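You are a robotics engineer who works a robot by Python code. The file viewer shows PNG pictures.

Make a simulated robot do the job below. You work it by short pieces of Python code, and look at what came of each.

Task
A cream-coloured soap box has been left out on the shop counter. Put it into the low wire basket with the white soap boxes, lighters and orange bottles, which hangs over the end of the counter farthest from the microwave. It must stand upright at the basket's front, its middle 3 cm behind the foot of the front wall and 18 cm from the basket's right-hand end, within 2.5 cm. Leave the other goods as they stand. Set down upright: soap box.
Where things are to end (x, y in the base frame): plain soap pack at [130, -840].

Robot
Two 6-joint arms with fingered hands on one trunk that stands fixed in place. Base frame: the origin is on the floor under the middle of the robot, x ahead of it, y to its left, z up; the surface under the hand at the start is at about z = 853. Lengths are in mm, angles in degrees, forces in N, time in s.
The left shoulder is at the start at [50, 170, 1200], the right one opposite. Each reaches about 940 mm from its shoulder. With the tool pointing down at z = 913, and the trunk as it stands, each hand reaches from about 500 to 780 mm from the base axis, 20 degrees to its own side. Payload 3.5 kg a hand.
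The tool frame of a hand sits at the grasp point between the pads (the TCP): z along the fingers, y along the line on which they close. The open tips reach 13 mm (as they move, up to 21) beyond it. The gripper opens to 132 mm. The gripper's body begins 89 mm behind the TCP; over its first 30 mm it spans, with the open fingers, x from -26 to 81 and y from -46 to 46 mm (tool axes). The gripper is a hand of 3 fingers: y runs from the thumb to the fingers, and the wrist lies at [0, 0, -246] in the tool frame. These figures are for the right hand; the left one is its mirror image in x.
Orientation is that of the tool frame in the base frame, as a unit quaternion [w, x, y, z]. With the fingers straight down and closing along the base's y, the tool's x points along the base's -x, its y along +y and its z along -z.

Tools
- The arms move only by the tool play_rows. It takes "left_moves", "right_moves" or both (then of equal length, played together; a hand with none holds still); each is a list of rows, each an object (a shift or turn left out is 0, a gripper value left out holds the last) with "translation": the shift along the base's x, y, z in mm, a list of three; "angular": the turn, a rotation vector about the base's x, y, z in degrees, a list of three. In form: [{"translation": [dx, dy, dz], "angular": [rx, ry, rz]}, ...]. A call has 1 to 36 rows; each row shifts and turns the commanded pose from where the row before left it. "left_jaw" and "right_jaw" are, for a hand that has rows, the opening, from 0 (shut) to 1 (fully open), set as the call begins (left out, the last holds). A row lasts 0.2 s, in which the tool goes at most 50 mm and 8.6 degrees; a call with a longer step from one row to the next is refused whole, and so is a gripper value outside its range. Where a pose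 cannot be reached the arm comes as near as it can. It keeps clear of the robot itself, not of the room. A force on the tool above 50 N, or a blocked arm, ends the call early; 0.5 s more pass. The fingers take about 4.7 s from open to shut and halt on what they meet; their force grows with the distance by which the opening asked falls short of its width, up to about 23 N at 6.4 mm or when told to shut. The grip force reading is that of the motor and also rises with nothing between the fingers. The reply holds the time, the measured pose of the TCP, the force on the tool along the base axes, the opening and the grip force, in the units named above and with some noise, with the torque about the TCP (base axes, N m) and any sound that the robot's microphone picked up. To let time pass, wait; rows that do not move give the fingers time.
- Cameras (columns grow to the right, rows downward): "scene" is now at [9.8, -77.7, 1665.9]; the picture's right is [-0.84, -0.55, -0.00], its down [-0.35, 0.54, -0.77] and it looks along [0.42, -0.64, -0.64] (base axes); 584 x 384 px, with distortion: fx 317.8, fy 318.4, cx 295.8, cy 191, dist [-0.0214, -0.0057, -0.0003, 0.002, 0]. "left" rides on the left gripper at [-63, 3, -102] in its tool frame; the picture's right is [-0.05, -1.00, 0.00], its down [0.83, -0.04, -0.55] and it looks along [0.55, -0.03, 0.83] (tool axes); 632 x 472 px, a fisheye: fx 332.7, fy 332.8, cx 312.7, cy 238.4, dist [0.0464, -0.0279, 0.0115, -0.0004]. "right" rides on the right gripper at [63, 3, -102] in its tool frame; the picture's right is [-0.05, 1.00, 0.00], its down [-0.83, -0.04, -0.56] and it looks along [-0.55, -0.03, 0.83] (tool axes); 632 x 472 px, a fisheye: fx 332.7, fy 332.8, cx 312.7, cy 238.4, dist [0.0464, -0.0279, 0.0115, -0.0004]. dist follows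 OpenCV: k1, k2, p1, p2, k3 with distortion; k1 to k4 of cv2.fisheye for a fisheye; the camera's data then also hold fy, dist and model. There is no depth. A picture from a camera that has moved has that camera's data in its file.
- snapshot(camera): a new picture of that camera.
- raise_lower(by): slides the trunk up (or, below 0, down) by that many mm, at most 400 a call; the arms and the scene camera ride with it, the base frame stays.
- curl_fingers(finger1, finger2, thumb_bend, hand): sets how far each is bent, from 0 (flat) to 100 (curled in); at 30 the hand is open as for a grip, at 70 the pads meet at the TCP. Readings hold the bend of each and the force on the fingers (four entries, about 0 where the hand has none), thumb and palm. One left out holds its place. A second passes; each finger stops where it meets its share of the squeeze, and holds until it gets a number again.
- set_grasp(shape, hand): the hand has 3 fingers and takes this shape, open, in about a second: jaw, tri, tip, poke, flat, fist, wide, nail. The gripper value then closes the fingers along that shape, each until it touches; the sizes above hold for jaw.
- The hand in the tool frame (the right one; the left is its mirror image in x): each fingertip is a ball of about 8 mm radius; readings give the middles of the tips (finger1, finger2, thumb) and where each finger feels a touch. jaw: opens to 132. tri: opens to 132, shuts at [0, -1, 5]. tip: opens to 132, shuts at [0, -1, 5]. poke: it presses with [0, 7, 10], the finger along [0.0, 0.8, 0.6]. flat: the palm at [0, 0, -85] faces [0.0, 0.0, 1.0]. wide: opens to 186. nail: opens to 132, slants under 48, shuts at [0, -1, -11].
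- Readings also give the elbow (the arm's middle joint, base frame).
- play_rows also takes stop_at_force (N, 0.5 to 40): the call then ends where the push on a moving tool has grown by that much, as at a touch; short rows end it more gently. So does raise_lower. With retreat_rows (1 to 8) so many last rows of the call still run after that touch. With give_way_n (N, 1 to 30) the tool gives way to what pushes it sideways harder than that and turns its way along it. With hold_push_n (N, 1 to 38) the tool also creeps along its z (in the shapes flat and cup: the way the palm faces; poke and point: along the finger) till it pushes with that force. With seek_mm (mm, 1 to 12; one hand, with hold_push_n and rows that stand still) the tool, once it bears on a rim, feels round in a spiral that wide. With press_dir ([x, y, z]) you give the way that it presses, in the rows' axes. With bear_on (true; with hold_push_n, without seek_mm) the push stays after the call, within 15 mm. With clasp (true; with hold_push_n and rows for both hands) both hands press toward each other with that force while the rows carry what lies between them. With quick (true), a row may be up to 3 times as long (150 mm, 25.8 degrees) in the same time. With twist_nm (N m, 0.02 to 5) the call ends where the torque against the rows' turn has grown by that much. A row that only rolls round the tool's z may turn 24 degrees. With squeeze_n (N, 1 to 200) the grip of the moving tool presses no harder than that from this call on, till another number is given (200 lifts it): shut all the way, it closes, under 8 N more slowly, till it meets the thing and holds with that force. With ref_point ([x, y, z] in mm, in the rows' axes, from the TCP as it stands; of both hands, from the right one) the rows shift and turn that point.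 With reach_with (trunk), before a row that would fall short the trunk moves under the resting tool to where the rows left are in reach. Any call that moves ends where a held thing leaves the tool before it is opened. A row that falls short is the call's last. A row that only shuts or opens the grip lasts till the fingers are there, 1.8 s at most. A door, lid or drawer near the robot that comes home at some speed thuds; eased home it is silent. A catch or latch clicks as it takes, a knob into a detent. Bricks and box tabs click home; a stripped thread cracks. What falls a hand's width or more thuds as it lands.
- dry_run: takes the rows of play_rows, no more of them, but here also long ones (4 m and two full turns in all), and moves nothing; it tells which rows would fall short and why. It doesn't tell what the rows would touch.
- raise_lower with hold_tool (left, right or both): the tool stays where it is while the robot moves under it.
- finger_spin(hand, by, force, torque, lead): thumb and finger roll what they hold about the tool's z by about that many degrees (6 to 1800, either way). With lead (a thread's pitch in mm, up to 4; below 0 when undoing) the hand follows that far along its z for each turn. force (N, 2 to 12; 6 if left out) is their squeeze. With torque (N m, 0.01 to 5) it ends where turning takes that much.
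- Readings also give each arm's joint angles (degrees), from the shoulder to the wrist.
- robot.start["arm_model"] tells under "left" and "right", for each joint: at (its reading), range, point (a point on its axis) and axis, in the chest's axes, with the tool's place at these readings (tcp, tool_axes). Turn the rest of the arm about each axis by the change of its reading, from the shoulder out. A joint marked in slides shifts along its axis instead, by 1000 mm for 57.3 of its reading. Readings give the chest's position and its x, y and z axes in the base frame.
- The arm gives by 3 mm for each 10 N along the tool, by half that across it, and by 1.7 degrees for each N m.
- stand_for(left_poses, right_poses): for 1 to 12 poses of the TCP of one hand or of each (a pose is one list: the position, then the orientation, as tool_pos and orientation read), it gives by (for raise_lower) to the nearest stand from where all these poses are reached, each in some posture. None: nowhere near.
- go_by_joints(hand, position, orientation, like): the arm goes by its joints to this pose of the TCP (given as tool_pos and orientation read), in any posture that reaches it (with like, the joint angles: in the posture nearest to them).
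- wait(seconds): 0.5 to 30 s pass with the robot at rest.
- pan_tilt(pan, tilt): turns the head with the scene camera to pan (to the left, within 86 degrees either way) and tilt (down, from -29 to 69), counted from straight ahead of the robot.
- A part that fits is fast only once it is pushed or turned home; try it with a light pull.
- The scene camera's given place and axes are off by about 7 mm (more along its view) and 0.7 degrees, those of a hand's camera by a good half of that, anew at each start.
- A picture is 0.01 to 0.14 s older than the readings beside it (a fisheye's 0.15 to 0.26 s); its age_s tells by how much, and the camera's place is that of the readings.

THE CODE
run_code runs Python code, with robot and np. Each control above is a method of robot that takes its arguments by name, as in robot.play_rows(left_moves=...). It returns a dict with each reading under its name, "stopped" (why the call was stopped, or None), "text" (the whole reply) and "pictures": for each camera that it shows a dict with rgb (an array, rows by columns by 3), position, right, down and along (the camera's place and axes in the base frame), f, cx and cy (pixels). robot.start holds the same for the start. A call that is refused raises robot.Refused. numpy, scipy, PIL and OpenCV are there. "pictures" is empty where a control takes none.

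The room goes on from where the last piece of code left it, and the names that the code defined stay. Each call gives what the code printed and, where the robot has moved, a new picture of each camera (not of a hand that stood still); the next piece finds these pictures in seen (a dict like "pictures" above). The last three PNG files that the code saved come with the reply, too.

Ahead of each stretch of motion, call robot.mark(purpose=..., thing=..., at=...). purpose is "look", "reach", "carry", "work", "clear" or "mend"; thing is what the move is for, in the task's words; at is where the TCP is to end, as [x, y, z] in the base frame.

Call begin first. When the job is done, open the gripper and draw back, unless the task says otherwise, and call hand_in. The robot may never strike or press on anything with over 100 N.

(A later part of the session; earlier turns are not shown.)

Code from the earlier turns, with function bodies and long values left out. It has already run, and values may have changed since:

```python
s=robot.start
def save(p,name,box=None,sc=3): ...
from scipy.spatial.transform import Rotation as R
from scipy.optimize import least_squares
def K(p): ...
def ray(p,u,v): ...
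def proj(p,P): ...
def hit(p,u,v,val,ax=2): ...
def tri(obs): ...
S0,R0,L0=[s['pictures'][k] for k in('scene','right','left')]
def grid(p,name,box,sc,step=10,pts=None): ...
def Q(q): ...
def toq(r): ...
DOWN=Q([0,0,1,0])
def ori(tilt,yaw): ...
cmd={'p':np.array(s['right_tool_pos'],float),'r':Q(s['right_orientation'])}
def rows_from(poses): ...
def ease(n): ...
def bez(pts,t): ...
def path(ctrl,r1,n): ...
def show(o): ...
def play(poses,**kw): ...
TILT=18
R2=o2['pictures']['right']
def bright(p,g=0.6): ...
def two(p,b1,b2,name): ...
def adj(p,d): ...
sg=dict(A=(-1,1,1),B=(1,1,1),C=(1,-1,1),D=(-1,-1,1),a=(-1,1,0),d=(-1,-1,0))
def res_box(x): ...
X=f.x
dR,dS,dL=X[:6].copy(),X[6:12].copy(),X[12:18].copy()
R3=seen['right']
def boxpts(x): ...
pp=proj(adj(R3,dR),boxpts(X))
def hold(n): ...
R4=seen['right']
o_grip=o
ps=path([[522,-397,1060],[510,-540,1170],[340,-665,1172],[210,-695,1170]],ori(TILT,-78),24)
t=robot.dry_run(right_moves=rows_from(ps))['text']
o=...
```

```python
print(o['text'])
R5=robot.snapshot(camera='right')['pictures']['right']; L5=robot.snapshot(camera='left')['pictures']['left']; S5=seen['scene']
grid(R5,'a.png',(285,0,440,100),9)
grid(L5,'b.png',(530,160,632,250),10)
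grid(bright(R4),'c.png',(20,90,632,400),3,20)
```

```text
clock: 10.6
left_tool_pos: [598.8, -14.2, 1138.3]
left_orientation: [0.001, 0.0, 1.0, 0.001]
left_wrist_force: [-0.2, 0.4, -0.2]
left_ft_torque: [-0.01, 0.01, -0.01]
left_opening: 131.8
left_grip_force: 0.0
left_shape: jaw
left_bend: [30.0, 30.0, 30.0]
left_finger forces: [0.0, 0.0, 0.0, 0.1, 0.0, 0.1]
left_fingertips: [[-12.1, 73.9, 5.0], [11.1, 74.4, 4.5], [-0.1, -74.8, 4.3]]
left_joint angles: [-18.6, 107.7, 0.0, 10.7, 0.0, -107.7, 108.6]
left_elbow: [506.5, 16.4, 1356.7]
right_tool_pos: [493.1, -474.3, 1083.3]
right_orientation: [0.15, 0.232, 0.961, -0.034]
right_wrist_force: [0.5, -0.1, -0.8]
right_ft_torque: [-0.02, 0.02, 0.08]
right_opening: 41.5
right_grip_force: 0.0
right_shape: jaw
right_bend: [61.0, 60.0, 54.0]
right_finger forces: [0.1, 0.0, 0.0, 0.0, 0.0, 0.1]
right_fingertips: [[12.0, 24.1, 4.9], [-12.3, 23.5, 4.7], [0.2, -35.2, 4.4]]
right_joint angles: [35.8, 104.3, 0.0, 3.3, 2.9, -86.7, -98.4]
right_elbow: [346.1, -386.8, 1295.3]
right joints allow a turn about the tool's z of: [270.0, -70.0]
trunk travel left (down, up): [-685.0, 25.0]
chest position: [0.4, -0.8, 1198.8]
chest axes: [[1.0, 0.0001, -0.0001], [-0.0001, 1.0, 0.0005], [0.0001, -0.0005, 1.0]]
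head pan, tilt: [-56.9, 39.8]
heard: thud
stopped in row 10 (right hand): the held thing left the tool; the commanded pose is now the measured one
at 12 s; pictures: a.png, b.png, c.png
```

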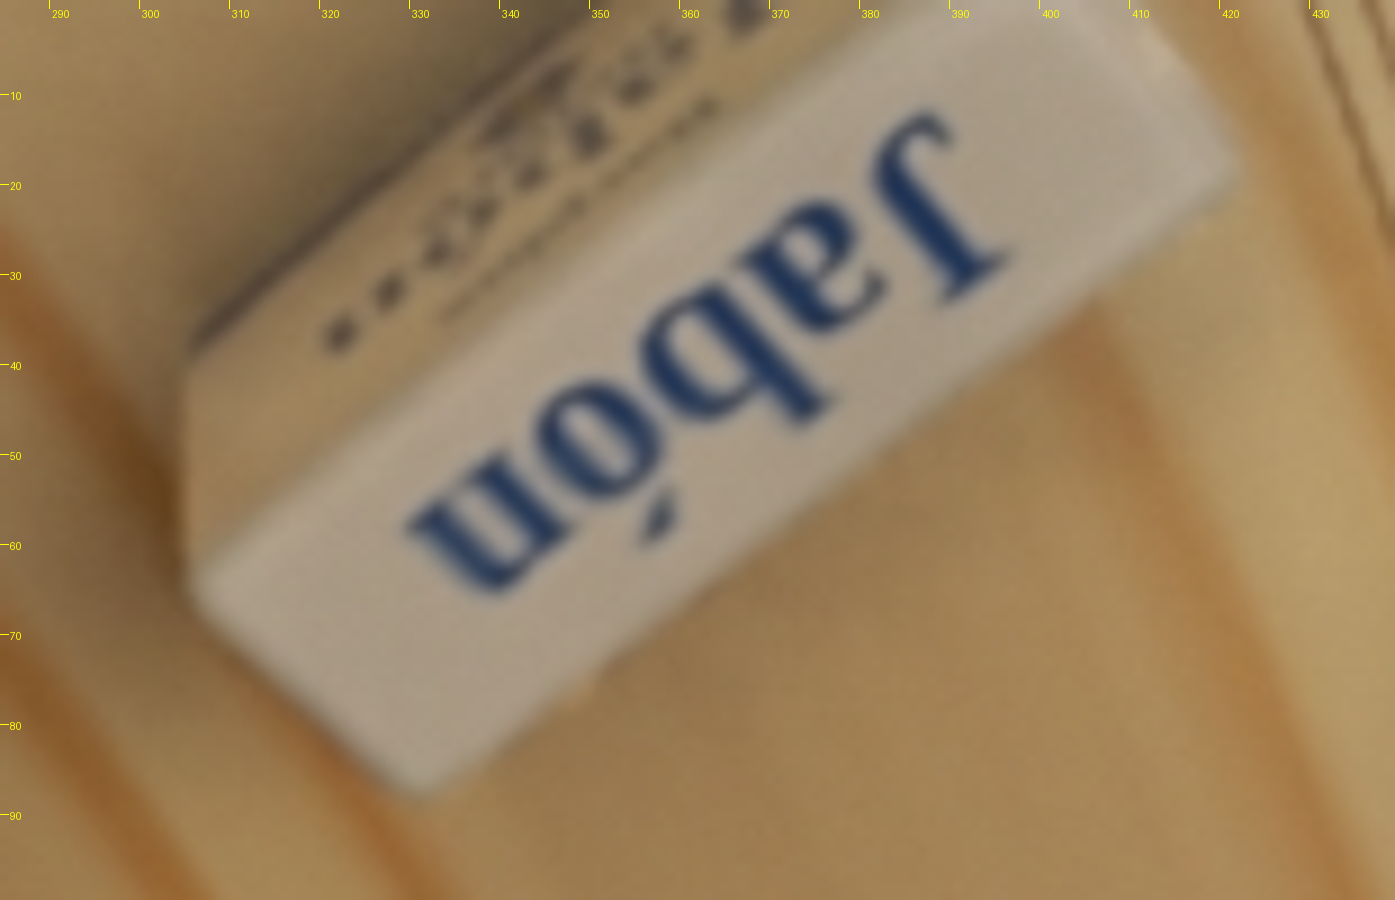

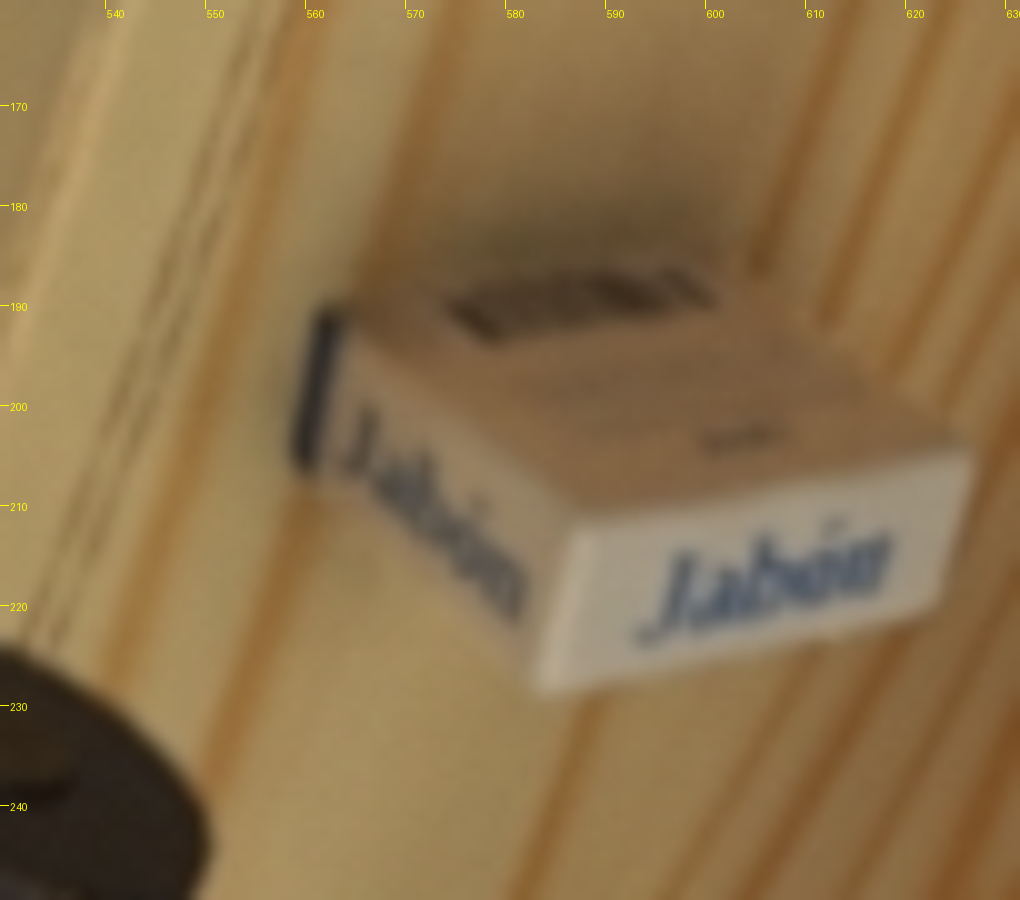

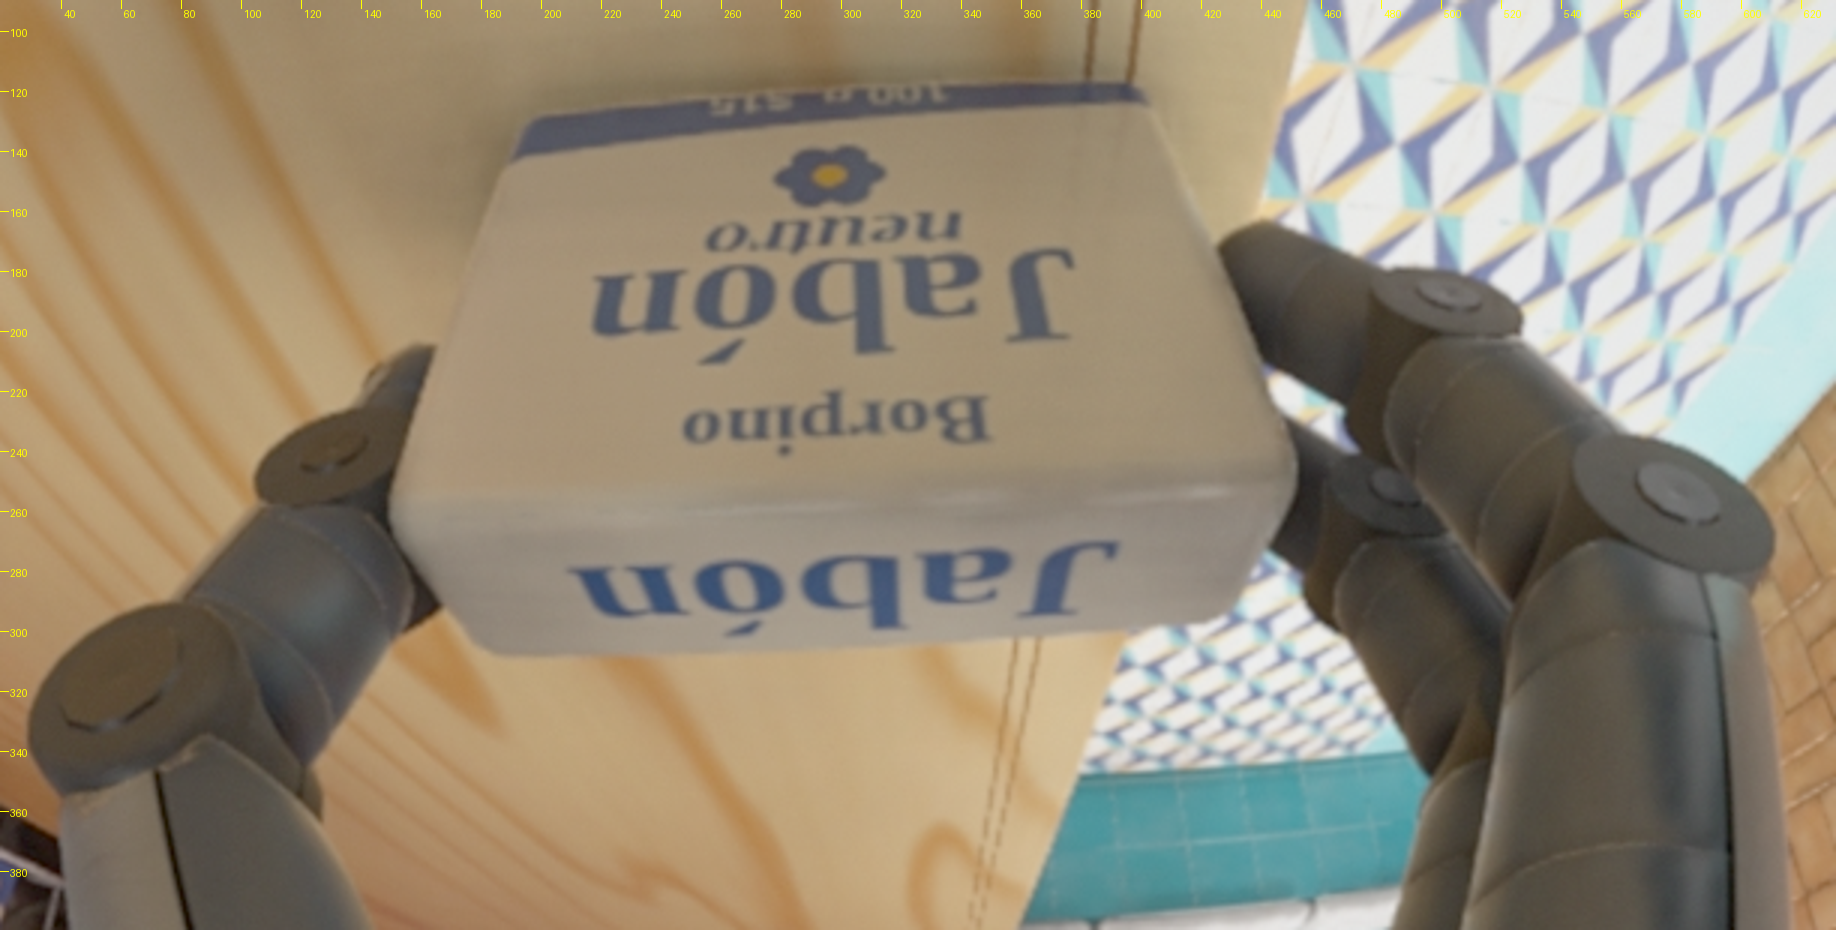

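```python
o5=o
def fitbox(obl,x0,dims=(28.2,86,66.2),z=854.2):
    def r(x):
        out=[]
        for k,p,u,v,w in obl:
            P=np.array([x[0],x[1],z])+R.from_euler('z',x[2],degrees=True).apply(np.array(sg[k])*[dims[0]/2,dims[1]/2,dims[2]])
            out+=list((proj(p,P)[0]-[u,v])/w)
        return np.array(out)
    f=least_squares(r,x0); return f.x,f.fun
sg['b']=(1,1,0); sg['c']=(1,-1,0)
r5,l5=adj(R5,dR),adj(L5,dL)
print(fitbox([('B',r5,423.5,18.5,1),('C',r5,330.5,89.5,1),('D',r5,304.3,65,1),('d',r5,305,38.5,1),('A',l5,583.3,229,1),('B',l5,587.3,211.5,1),('C',l5,627,204,1),('D',l5,623.3,220.2,1),('a',l5,558.3,207,1),('b',l5,561.3,189.7,1)],[490,-420,0]))
def intool(p,oo):
    q=adj(p,dR); Ri=Q(oo['right_orientation']).inv()
    q['position']=Ri.apply(q['position']-np.array(oo['right_tool_pos']))
    for k in('right','down','along'): q[k]=Ri.apply(q[k])
    return q
ct=intool(R4,o_grip)
for n,uv,x in [('f1 dip b49',(504,188),22),('f1 pip b49',(579,254),23),('f1 dip b35',(541,193),22),('f1 pip b35',(595,261),23),('f1 dip b61',(455,184),22),('f1 pip b61',(545,244),23),('f1 dip b30',(549,193),22),
 ('th dip b44',(131,242),10),('th pip b44',(60,318),11),('th dip b36',(106,241),10),('th pip b36',(60,317),11),('th dip b54',(170,238),10),('th pip b54',(80,305),11)]:
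    print(n,hit(ct,*uv,x,0))
for k,uv in dict(a=(401,117),d=(194,129)).items(): print(k,hit(adj(R4,dR),*uv,854.2))
for k,uv in dict(A=(455,247),B=(430,296),C=(179,309),D=(147,260)).items(): print(k,hit(adj(R4,dR),*uv,920.4))
print(proj(ct,o_grip['right_fingertips']),proj(ct,o5['right_fingertips']))
grid(bright(R5),'a.png',(20,120,632,400),3,20,pts=proj(ct,o5['right_fingertips']))
```

```text
(array([ 503.52, -438.94,   14.41]), array([ 0.34,  0.72,  0.42,  0.51,  0.21,  0.32, -0.63, -0.5 , -0.19,
        0.59,  0.12,  0.92,  0.13,  0.18, -0.83,  0.26,  0.2 , -0.41,
        0.1 ,  0.72]))
f1 dip b49 [ 22.    49.73 -16.47]
f1 pip b49 [ 23.    51.49 -48.25]
f1 dip b35 [ 22.    60.78 -19.36]
f1 pip b35 [ 23.    54.22 -50.91]
f1 dip b61 [ 22.    35.66 -13.99]
f1 pip b61 [ 23.    44.77 -44.14]
f1 dip b30 [ 22.    63.81 -19.3 ]
th dip b44 [ 10.   -56.54 -17.3 ]
th pip b44 [ 11.   -61.74 -49.57]
th dip b36 [ 10.   -66.66 -16.09]
th pip b36 [ 11.   -61.95 -49.26]
th dip b54 [ 10.   -43.78 -16.13]
th pip b54 [ 11.   -58.02 -44.93]
a [ 513.46 -362.38  854.2 ]
d [ 513.5  -448.11  854.2 ]
A [ 513.63 -360.56  920.4 ]
B [ 541.24 -360.99  920.4 ]
C [ 544.71 -449.28  920.4 ]
D [ 513.91 -447.33  920.4 ]
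[[449.6  186.13]
 [438.27 246.47]
 [162.94 231.73]] [[395.72 187.9 ]
 [388.52 249.38]
 [220.46 227.34]]
at 12 s; pictures: a.png
```

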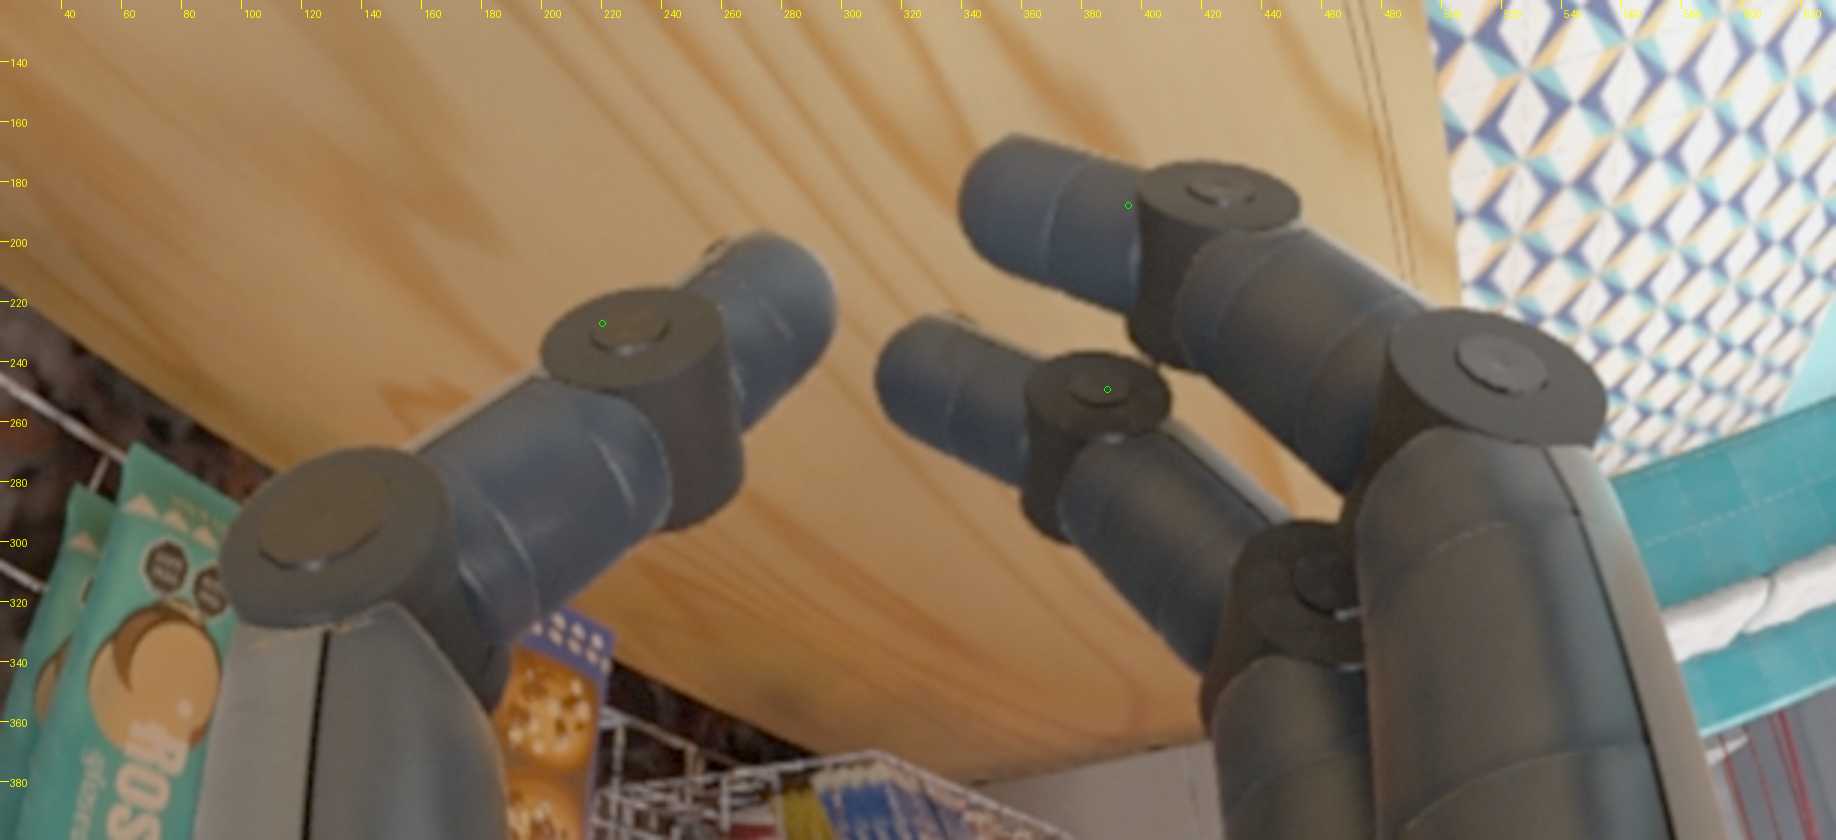

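```python
BY=14.4; C=np.array([503.5,-438.9,0]); ex=np.array([np.cos(np.radians(BY)),np.sin(np.radians(BY)),0])
print(cmd['p'],toq(cmd['r']))
pre=C-22*ex+[0,0,965]
ps=path([[482,-450,1020],pre],ori(TILT,BY),16)
t=robot.dry_run(right_moves=rows_from(ps+[(C-1.5*ex+[0,0,898],ori(TILT,BY))]))['text']; print(t)
if 'fall short' not in t:
    robot.mark(purpose='mend',thing='soap box',at=[502,-439,900])
    o=play(ps,right_jaw=0.83,squeeze_n=200)
```

```text
[ 493.1 -474.3 1083.3] [np.float64(0.14992498131558163), np.float64(0.23188397110143294), np.float64(0.9605193802951597), np.float64(-0.03398299576486517)]
every row is in reach
right fingertips at the last pose, as now bent (base frame): [[489.0, -427.0, 889.0], [514.0, -432.0, 896.0], [507.0, -452.0, 894.0]]
stopped None
clock 15.8
right_tool_pos [480.5, -443.7, 964.0]
right_orientation [0.155, -0.121, 0.98, 0.02]
right_wrist_force [-0.6, 0.2, -0.3]
right_ft_torque [0.02, -0.02, 0.0]
right_opening 108.9
right_grip_force 0.2
right_shape jaw
right_bend [37.0, 37.0, 37.0]
right_finger forces [0.1, 0.1, 0.1, 0.0, 0.0, 0.0]
right_fingertips [[12.2, 62.8, 5.4], [-12.0, 62.2, 5.7], [-0.1, -64.1, 4.3]]
right_joint angles [39.2, 89.9, 0.0, 2.4, 14.6, -79.3, -144.8]
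right_elbow [330.0, -397.3, 1200.4]
chest position [0.4, -0.9, 1198.8]
at 16 s; pictures: scene, right
```

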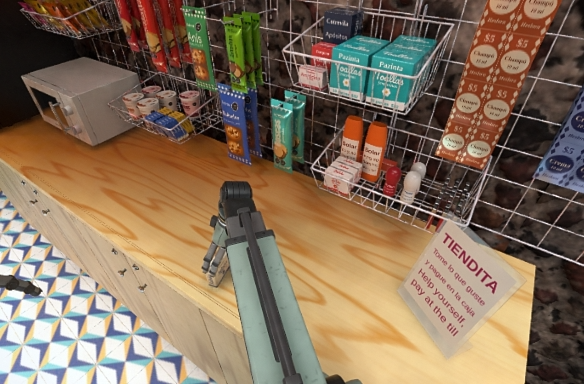

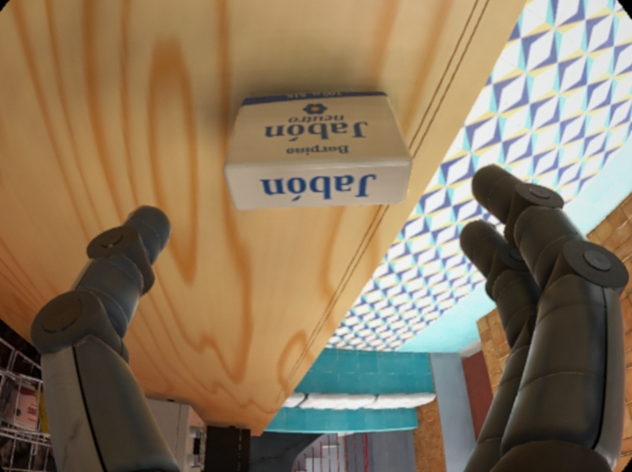

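```python
from scipy.ndimage import map_coordinates, gaussian_filter
R6=seen['right']; o6=o
W,Ln,H=28.2,86,66.2
gy,gz=np.meshgrid(np.arange(-34,34,.5),np.arange(4,60,.5)); Pf=np.c_[np.full(gy.size,-W/2),gy.ravel(),gz.ravel()-H/2]
gy,gx=np.meshgrid(np.arange(-34,34,.5),np.arange(-10,11,.5)); Pt=np.c_[gx.ravel(),gy.ravel(),np.full(gy.size,H/2)]
PM=np.r_[Pf,Pt]
def feat(p,sig):
    g=np.log(np.asarray(p['rgb'])[:,:,0].astype(float)+10); return gaussian_filter(g,sig)-gaussian_filter(g,max(6,3*sig))
def samp(F,cam,c,r):
    uv=proj(cam,c+r.apply(PM)); return map_coordinates(F,[uv[:,1],uv[:,0]],order=1,mode='nearest')
cref=np.array([527.65,-397.6,854.2+H/2]); rref=R.from_euler('z',-0.2,degrees=True)
def track(p,c0,r0):
    cam=adj(p,dR); x=np.zeros(6); sc=np.linalg.norm(cam['position']-c0)/np.linalg.norm(adj(R3,dR)['position']-cref)
    for sig in (5,2.5,1.2):
        ref=samp(feat(R3,sig*sc),adj(R3,dR),cref,rref); F=feat(p,sig); ref=(ref-ref.mean())/ref.std()
        def r(x):
            a=samp(F,cam,c0+x[:3],r0*R.from_rotvec(np.radians(x[3:]))); return (a-a.mean())/a.std()-ref
        f=least_squares(r,x,jac=lambda x:np.stack([(r(x+.05*e)-r(x-.05*e))/.1 for e in np.eye(6)],1),max_nfev=25); x=f.x
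    return c0+x[:3], r0*R.from_rotvec(np.radians(x[3:])), 1-np.mean(f.fun**2)/2
c,r,q=track(R2,cref,rref); print('check',c,r.as_euler('ZYX',degrees=True),q)
c,r,q=track(R4,cref+[0,-7,0],rref); print('first grip',c,r.as_euler('ZYX',degrees=True),q)
c6,r6,q=track(R6,C+[0,0,854.2+H/2],R.from_euler('z',BY,degrees=True)); print('now',c6,r6.as_euler('ZYX',degrees=True),q)
print((Q(o['right_orientation'])*DOWN.inv()).as_euler('ZYX',degrees=True), cmd['p'])
```

```text
check [ 526.2  -396.52  890.29] [-0.22 -0.39  0.06] 0.9374467171020615
first grip [ 526.56 -403.61  889.21] [-0.78  0.3  -1.29] 0.9953350542253833
now [ 502.41 -439.09  888.07] [14.18 -0.24  0.1 ] 0.9543346977626005
[ 14.06 -17.99   0.1 ] [ 482.19 -444.37  965.  ]
at 16 s; pictures: none, as the robot has not moved
```

```python
C=np.array([503.1,-439.3,0]); off=np.array(o['right_tool_pos'])-cmd['p']
ey=np.array([-ex[1],ex[0],0])
G=C-1.6*ex+0.7*ey+[0,0,900]
o=play(path([G-8*ex+[0,0,35]-off,G-off],ori(TILT,BY+0.1),6))
def look(ct0,rt0,oo):
    p=robot.snapshot(camera='right')['pictures']['right']
    T=np.array(oo['right_tool_pos']); Rt=Q(oo['right_orientation'])
    c,r,q=track(p,T+Rt.apply(ct0),Rt*rt0)
    ct_,rt_=Rt.inv().apply(c-T),Rt.inv()*r
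    print('box',c,r.as_euler('ZYX',degrees=True),'fit',round(q,3),'in tool',ct_,(ori(TILT,0)*rt_).as_euler('ZYX',degrees=True))
    print('tips in box frame',rt_.inv().apply(np.array(oo['right_fingertips'])-ct_).round(1).tolist())
    return ct_,rt_,p
ct0=ori(TILT,0).inv().apply([1.6,0,887.3-900]); rt0=ori(TILT,0).inv()
bc,br,_=look(ct0,rt0,o)
```

```text
stopped None
clock 17.4
right_tool_pos [502.9, -441.5, 900.4]
right_orientation [0.154, -0.127, 0.98, 0.022]
right_wrist_force [-0.8, 0.2, 0.8]
right_ft_torque [0.0, 0.0, 0.02]
right_opening 108.9
right_grip_force 0.0
right_shape jaw
right_bend [37.0, 37.0, 37.0]
right_finger forces [0.0, 0.0, 0.1, 0.0, 0.0, 0.1]
right_fingertips [[12.2, 62.8, 5.4], [-12.0, 62.2, 5.7], [-0.1, -64.1, 4.3]]
right_joint angles [37.4, 82.4, 0.0, 3.6, 14.9, -71.8, -145.5]
right_elbow [349.6, -399.4, 1148.8]
chest position [0.4, -0.8, 1198.9]
box [ 503.95 -438.17  888.44] [13.95  0.02 -0.  ] fit 0.994 in tool [ 1.9   2.91 11.97] [-0.85 -0.1  -0.23]
tips in box frame [[-12.7, 59.7, 3.3], [10.4, 59.4, 10.5], [0.5, -67.0, 7.6]]
at 17 s; pictures: scene, right
```

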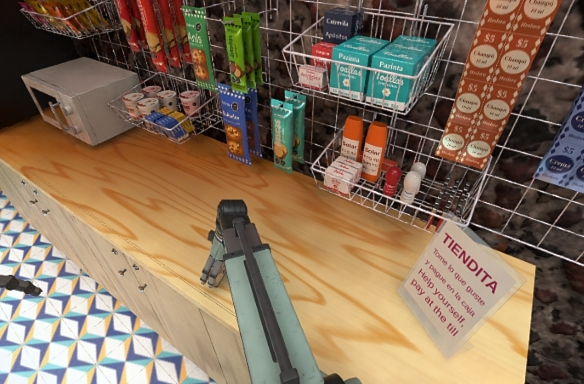

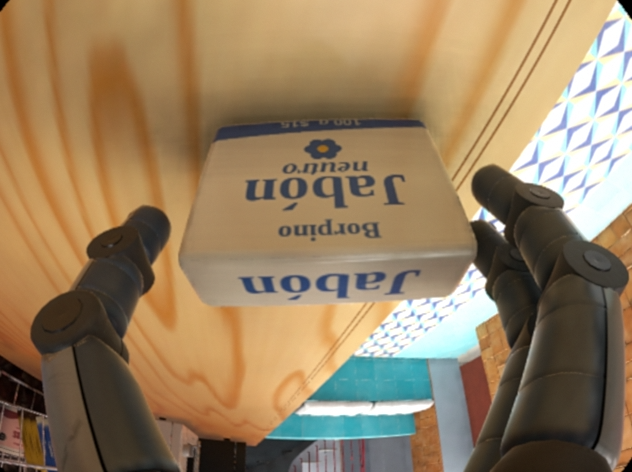

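```python
tgt=cmd['p']+0.4*ex+1.2*ey
ps=path([tgt],ori(TILT,BY-0.6),2); ps+= [ps[-1]]*6
o=play(ps,right_jaw=81/132,squeeze_n=8)
bc,br,_=look(bc,br,o)
```

```text
stopped None
clock 19.4
right_tool_pos [503.1, -439.4, 900.2]
right_orientation [0.155, -0.12, 0.98, 0.021]
right_wrist_force [-0.3, 0.1, 0.4]
right_mean force [-0.06, 0.29, 0.02]
right_ft_torque [0.03, 0.02, 0.01]
right_opening 81.5
right_grip_force 1.9
right_shape jaw
right_bend [46.0, 46.0, 44.0]
right_finger forces [2.0, 1.4, 0.0, 0.1, 3.3, 0.0]
right_fingertips [[11.8, 47.3, 4.7], [-12.2, 47.4, 6.3], [0.8, -54.9, 3.9]]
right_touch [[10.7, 41.6, 5.0], [-12.0, 40.7, 4.7], [0.0, -46.9, 3.4]]
right_joint angles [37.2, 82.3, 0.0, 3.5, 14.8, -71.5, -144.4]
right_elbow [351.7, -397.4, 1148.4]
chest position [0.4, -0.9, 1198.8]
box [ 503.56 -442.6   888.38] [14.29  0.18 -0.39] fit 0.994 in tool [ 3.97 -3.26 11.13] [ 0.29  0.18 -0.62]
tips in box frame [[-9.2, 50.6, 4.2], [14.1, 50.5, 10.2], [0.5, -51.7, 7.3]]
at 19 s; pictures: scene, right
```

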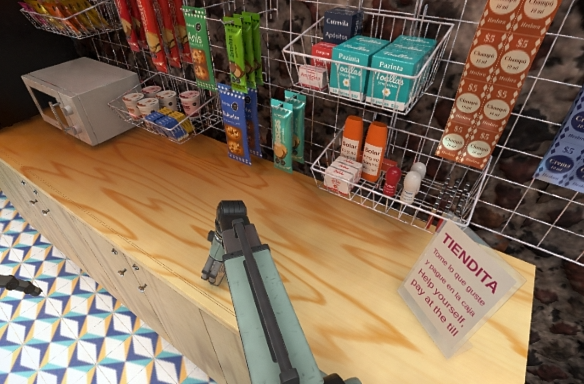

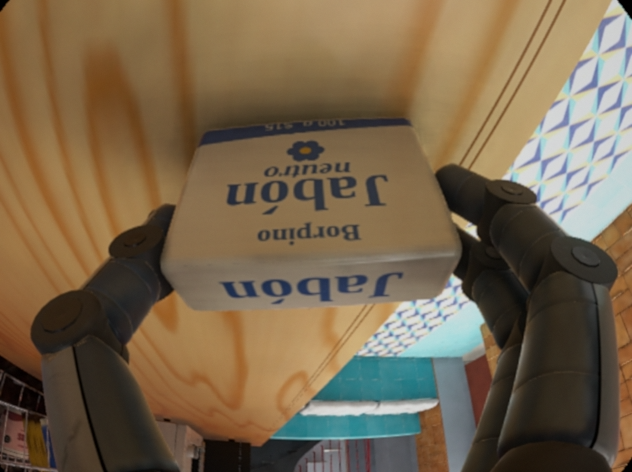

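```python
R7=seen['right']; o7=o
for n,p,oo in [('0',R0,s),('4',R4,o_grip),('6',R6,o6),('7',R7,o7)]:
    q=intool(p,oo); print(n,q['position'],q['along'].round(4).tolist())
print(o7['pictures'].keys())
CT=intool(R7,o7)
def track_t(p,c0,r0):
    cam=dict(CT); x=np.zeros(6)
    for sig in (5,2.5,1.2):
        ref=samp(feat(R3,sig),adj(R3,dR),cref,rref); F=feat(p,sig); ref=(ref-ref.mean())/ref.std()
        def r(x):
            a=samp(F,cam,c0+x[:3],r0*R.from_rotvec(np.radians(x[3:]))); return (a-a.mean())/a.std()-ref
        f=least_squares(r,x,jac=lambda x:np.stack([(r(x+.05*e)-r(x-.05*e))/.1 for e in np.eye(6)],1),max_nfev=15); x=f.x
    return c0+x[:3], r0*R.from_rotvec(np.radians(x[3:])), 1-np.mean(f.fun**2)/2
def held(p,oo):
    c,r,q=track_t(p,bc,br)
    print('fit',round(q,3),'in tool',c,(ori(TILT,0)*r).as_euler('ZYX',degrees=True),'tips',r.inv().apply(np.array(oo['right_fingertips'])-c).round(1).tolist())
    return c,r
held(R3,o_grip);held(R4,o_grip);c7,r7=held(R7,o7)
pts=[c7+r7.apply(np.array(sg[k])*[W/2,Ln/2,H]-[0,0,H/2]) for k in sg]
grid(bright(R7),'a.png',(100,90,560,340),4,20,pts=np.r_[proj(CT,pts),proj(CT,o7['right_fingertips'])])
grid(bright(seen['scene']),'b.png',(190,235,240,295),16)
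```

```text
0 [ 58.02  -0.15 -94.09] [-0.5539, -0.0217, 0.8323]
4 [ 58.25  -0.93 -91.01] [-0.5583, -0.0231, 0.8293]
6 [ 56.99  -2.19 -92.77] [-0.5561, -0.0204, 0.8308]
7 [ 59.34  -0.21 -92.68] [-0.5545, -0.0243, 0.8318]
dict_keys([])
fit 1.0 in tool [ 4.48 -0.13 13.22] [-0.25 -0.28  0.18] tips [[-9.7, 43.2, 4.8], [13.2, 42.8, 12.9], [1.5, -56.9, 10.7]]
fit 0.995 in tool [ 4.85 -6.49 11.26] [-0.85  0.05 -1.18] tips [[-9.3, 49.4, 4.2], [13.5, 49.0, 12.3], [2.9, -50.7, 7.7]]
fit 0.994 in tool [ 3.96 -3.26 11.13] [ 0.29  0.18 -0.61] tips [[-9.2, 50.6, 4.2], [14.1, 50.5, 10.2], [0.5, -51.7, 7.3]]
at 19 s; pictures: a.png, b.png
```

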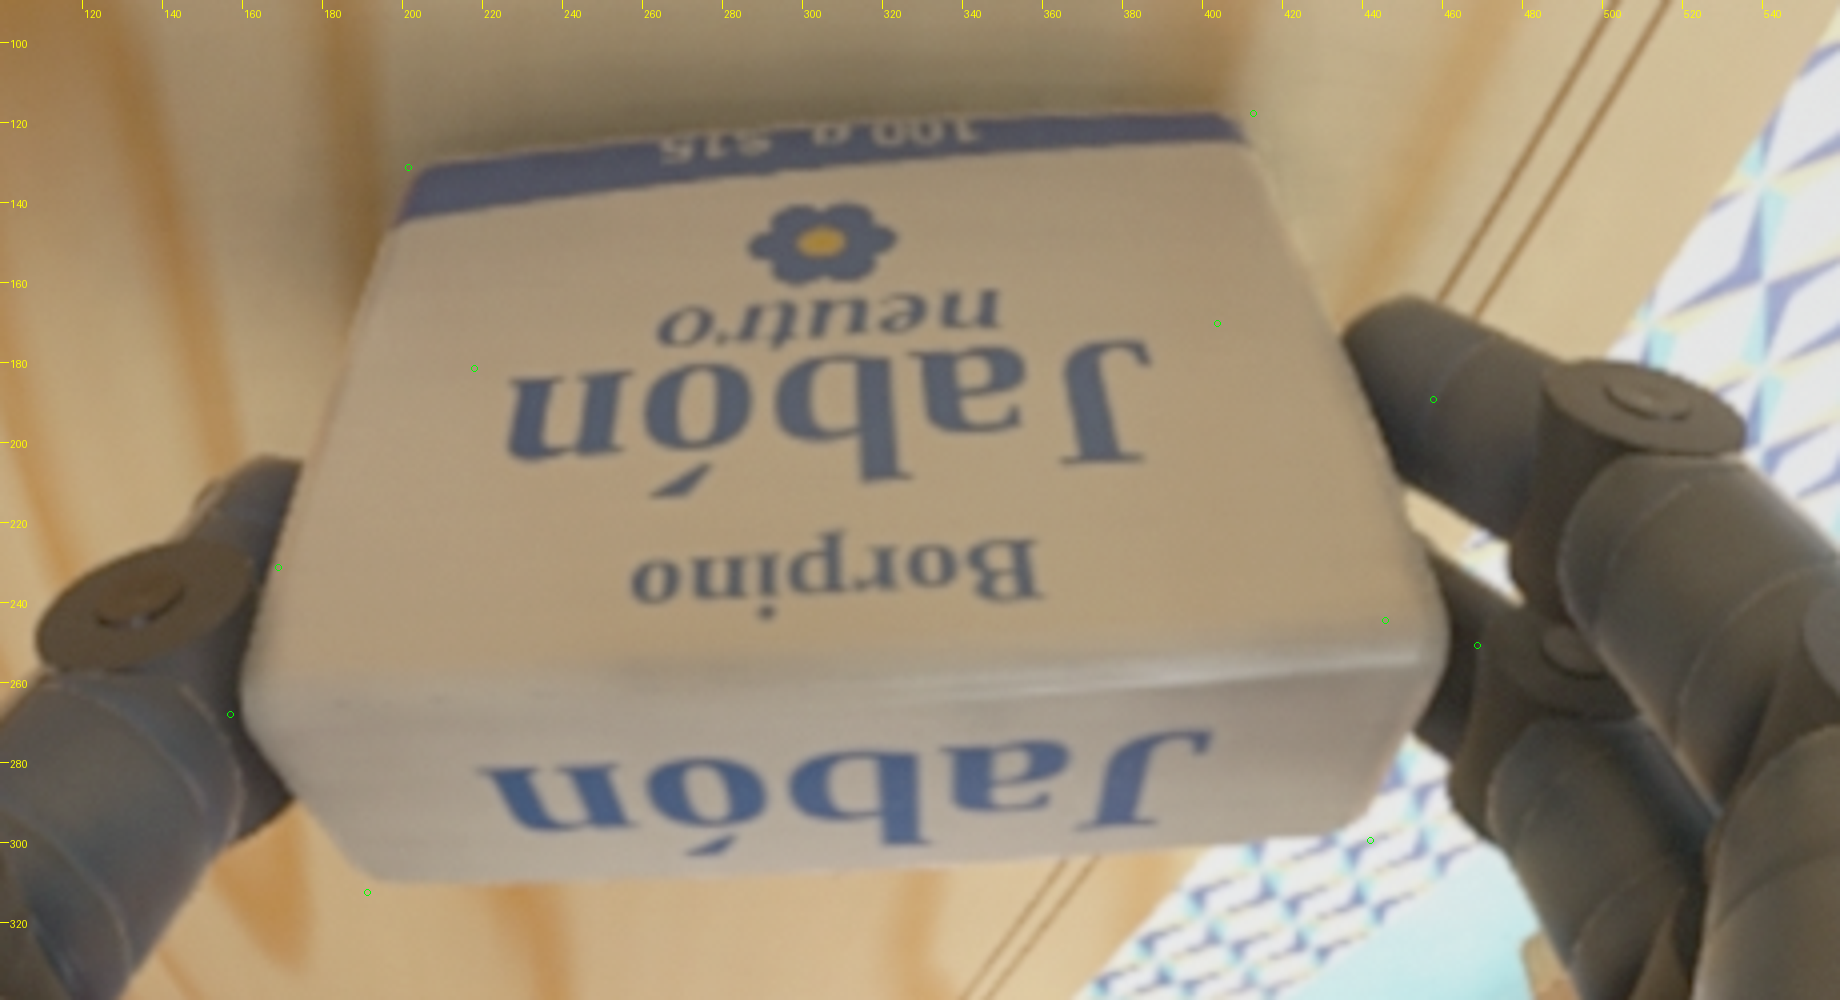

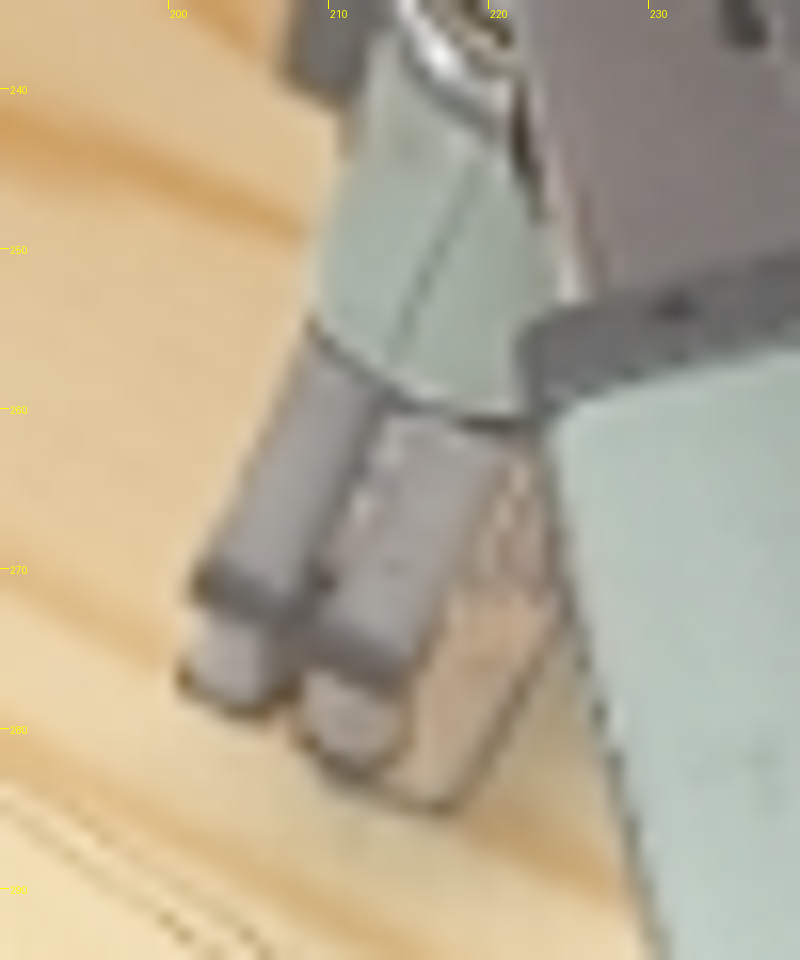

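```python
L7=robot.snapshot(camera='left')['pictures']['left']
grid(bright(L7,.8),'a.png',(545,170,632,255),12)
# hand camera fixed in the tool frame, from the fingertips
CT0=intool(R7,o7)
tp=np.r_[s['right_fingertips'],[[12.3, 64.5, 5.8], [-12.0, 64.7, 5.0], [0.4, -65.9, 4.0]]]; tp[:,0]=[12,-12,0,12,-12,0]
uv=np.array([(517.5,185),(504,238.5),(123.5,229),(499,185),(485.5,239),(142,227)])
f=least_squares(lambda d:(proj(adj(CT0,np.r_[d,0,0,0]),tp)-uv).ravel(),np.zeros(3)); CT=adj(CT0,np.r_[f.x,0,0,0]); print(CT['position'],f.fun)
held(R4,o_grip);bc,br=held(R7,o7)
```

```text
[ 58.01   0.2  -93.89] [-0.31 -1.58  1.28 -0.32 -0.61  1.48 -1.34 -2.56  0.05  0.38  1.34  2.84]
fit 0.995 in tool [ 3.53 -6.07 10.06] [-0.85  0.05 -1.18] tips [[-10.2, 49.0, 2.6], [12.6, 48.6, 10.8], [2.0, -51.1, 6.1]]
fit 0.994 in tool [ 2.64 -2.84  9.92] [ 0.29  0.18 -0.61] tips [[-10.1, 50.2, 2.6], [13.2, 50.1, 8.6], [-0.4, -52.1, 5.7]]
at 19 s; pictures: a.png
```

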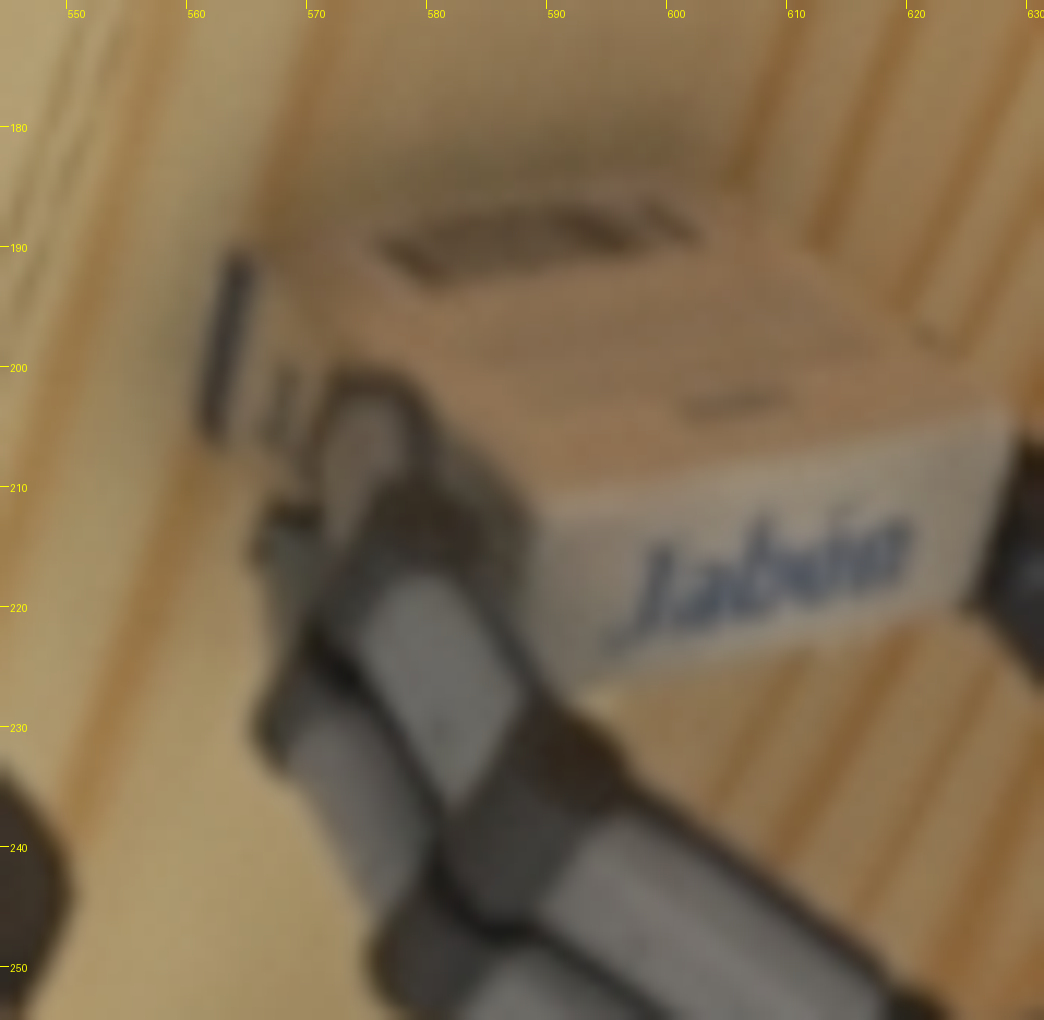

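```python
o=play(hold(3),right_jaw=77.8/132,squeeze_n=4.5)
def snap(): return robot.snapshot(camera='right')['pictures']['right']
held(snap(),o)
ff=o['right_finger forces']
if min(ff[0],ff[1])>1.2 and ff[4]<8:
    robot.mark(purpose='carry',thing='soap box',at=[135,-840,1042])
    ps=path([cmd['p']+[0,0,13]],cmd['r'],3); ps+=[ps[-1]]*3
    o=play(ps)
    P8=snap(); held(P8,o)
```

```text
stopped None
clock 20.2
right_tool_pos [503.1, -439.6, 900.3]
right_orientation [0.155, -0.119, 0.981, 0.021]
right_wrist_force [0.2, -1.5, -0.1]
right_mean force [-0.04, -0.23, -0.07]
right_ft_torque [0.02, 0.0, 0.03]
right_opening 81.4
right_grip_force 4.4
right_shape jaw
right_bend [46.0, 46.0, 44.0]
right_finger forces [2.6, 1.8, 0.0, 0.0, 4.8, 0.0]
right_fingertips [[11.8, 47.3, 4.7], [-12.2, 47.4, 6.3], [0.7, -54.3, 3.4]]
right_touch [[10.6, 41.2, 4.4], [-12.7, 40.9, 5.4], [-0.2, -47.2, 3.6]]
right_joint angles [37.2, 82.3, 0.0, 3.5, 14.7, -71.5, -144.4]
right_elbow [351.7, -397.4, 1148.4]
chest position [0.4, -0.9, 1198.8]
fit 0.994 in tool [ 2.63 -2.94 10.06] [ 0.34  0.19 -0.51] tips [[-10.1, 50.3, 2.7], [13.2, 50.2, 8.7], [-0.6, -51.4, 6.5]]
stopped None
clock 21.5
right_tool_pos [503.7, -437.9, 912.6]
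right_orientation [0.155, -0.119, 0.981, 0.021]
right_wrist_force [0.3, 0.3, -0.8]
right_mean force [0.1, 0.35, -0.78]
right_ft_torque [0.01, -0.01, 0.0]
right_opening 81.4
right_grip_force 3.9
right_shape jaw
right_bend [46.0, 46.0, 44.0]
right_finger forces [2.6, 2.0, 0.1, 0.0, 4.6, 0.1]
right_fingertips [[11.8, 47.3, 4.7], [-12.2, 47.4, 6.3], [0.7, -54.3, 3.4]]
right_touch [[10.8, 40.9, 4.8], [-11.2, 40.4, 4.9], [-0.6, -46.0, 3.5]]
right_joint angles [37.1, 83.7, 0.0, 3.3, 14.6, -72.8, -143.9]
right_elbow [352.4, -395.9, 1157.2]
chest position [0.4, -0.9, 1198.8]
fit 0.994 in tool [ 2.65 -2.89 10.16] [ 0.36  0.18 -0.58] tips [[-10.1, 50.2, 2.8], [13.2, 50.1, 8.8], [-0.6, -51.5, 6.5]]
at 22 s; pictures: scene, right
```

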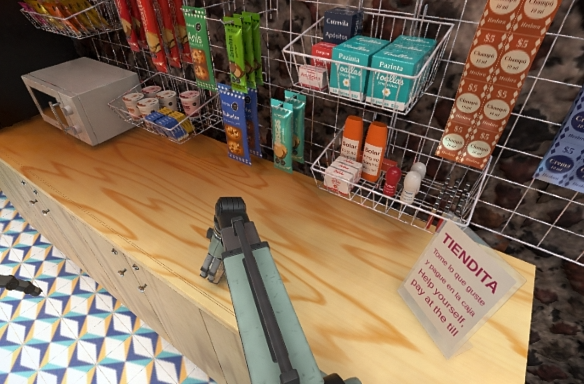

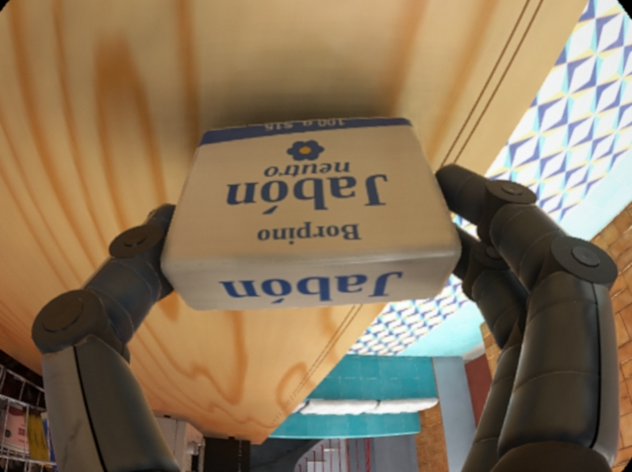

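```python
ow=robot.wait(seconds=1.5); print(ow['right_finger forces'],ow['right_mean force'])
c,r=held(snap(),ow)
creep=np.linalg.norm(c-[2.65,-2.89,10.16]); ang=np.degrees((r*br.inv()).magnitude()); print(creep,ang)
ps=path([[470,-540,930],[320,-650,930],[225,-675,1060],[205,-695,1165]],ori(TILT,-78),34)
t=robot.dry_run(right_moves=rows_from(ps))['text']; print(t)
print(max(np.linalg.norm(r['translation']) for r in rows_from(ps)))
if 'fall short' not in t and creep<0.4 and ang<0.5:
    robot.mark(purpose='carry',thing='soap box',at=[135,-840,1036])
    o=play(ps); P9=snap(); o9=o; held(P9,o)
```

```text
[2.6, 2.1, 0.0, 0.0, 4.7, 0.0] [0.02, 0.08, -0.8]
fit 0.994 in tool [ 2.65 -2.89 10.16] [ 0.36  0.18 -0.58] tips [[-10.1, 50.2, 2.8], [13.2, 50.1, 8.8], [-0.6, -51.5, 6.5]]
0.0062020978169866695 0.07312029424746615
every row is in reach
right fingertips at the last pose, as now bent (base frame): [[249.0, -675.0, 1156.0], [255.0, -698.0, 1162.0], [153.0, -707.0, 1161.0]]
23.794194070888715
stopped None
clock 30.2
right_tool_pos [205.4, -696.5, 1164.3]
right_orientation [0.121, 0.62, 0.769, -0.097]
right_wrist_force [0.1, -0.1, -0.3]
right_ft_torque [-0.03, -0.01, 0.0]
right_opening 81.4
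right_grip_force 4.3
right_shape jaw
right_bend [46.0, 46.0, 44.0]
right_finger forces [2.6, 2.0, 0.0, 0.0, 4.6, 0.1]
right_fingertips [[11.8, 47.3, 4.7], [-12.2, 47.4, 6.3], [0.7, -54.3, 3.4]]
right_touch [[11.4, 40.4, 5.4], [-11.7, 40.9, 5.0], [0.6, -46.8, 4.6]]
right_joint angles [72.8, 112.9, 0.0, 5.3, -1.5, -95.0, -85.4]
right_elbow [163.3, -532.8, 1360.7]
chest position [0.1, -1.2, 1198.8]
fit 0.977 in tool [ 2.64 -2.9  10.22] [ 0.34  0.26 -0.56] tips [[-10.1, 50.2, 2.9], [13.2, 50.1, 8.9], [-0.6, -51.5, 6.6]]
at 30 s; pictures: scene, right
```

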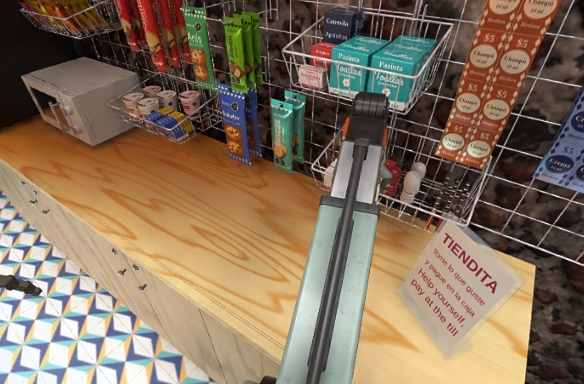

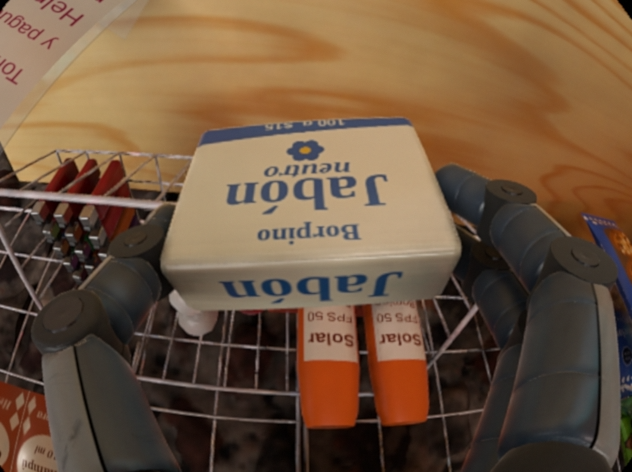

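```python
S9=robot.snapshot(camera='scene')['pictures']['scene']; L9=robot.snapshot(camera='left')['pictures']['left']
grid(bright(P9,.7),'a.png',(0,130,240,350),6)
grid(bright(P9,.7),'b.png',(140,280,520,472),4,20)
grid(bright(L9,.7),'c.png',(560,340,632,472),9)
```

```text
at 30 s; pictures: a.png, b.png, c.png
```

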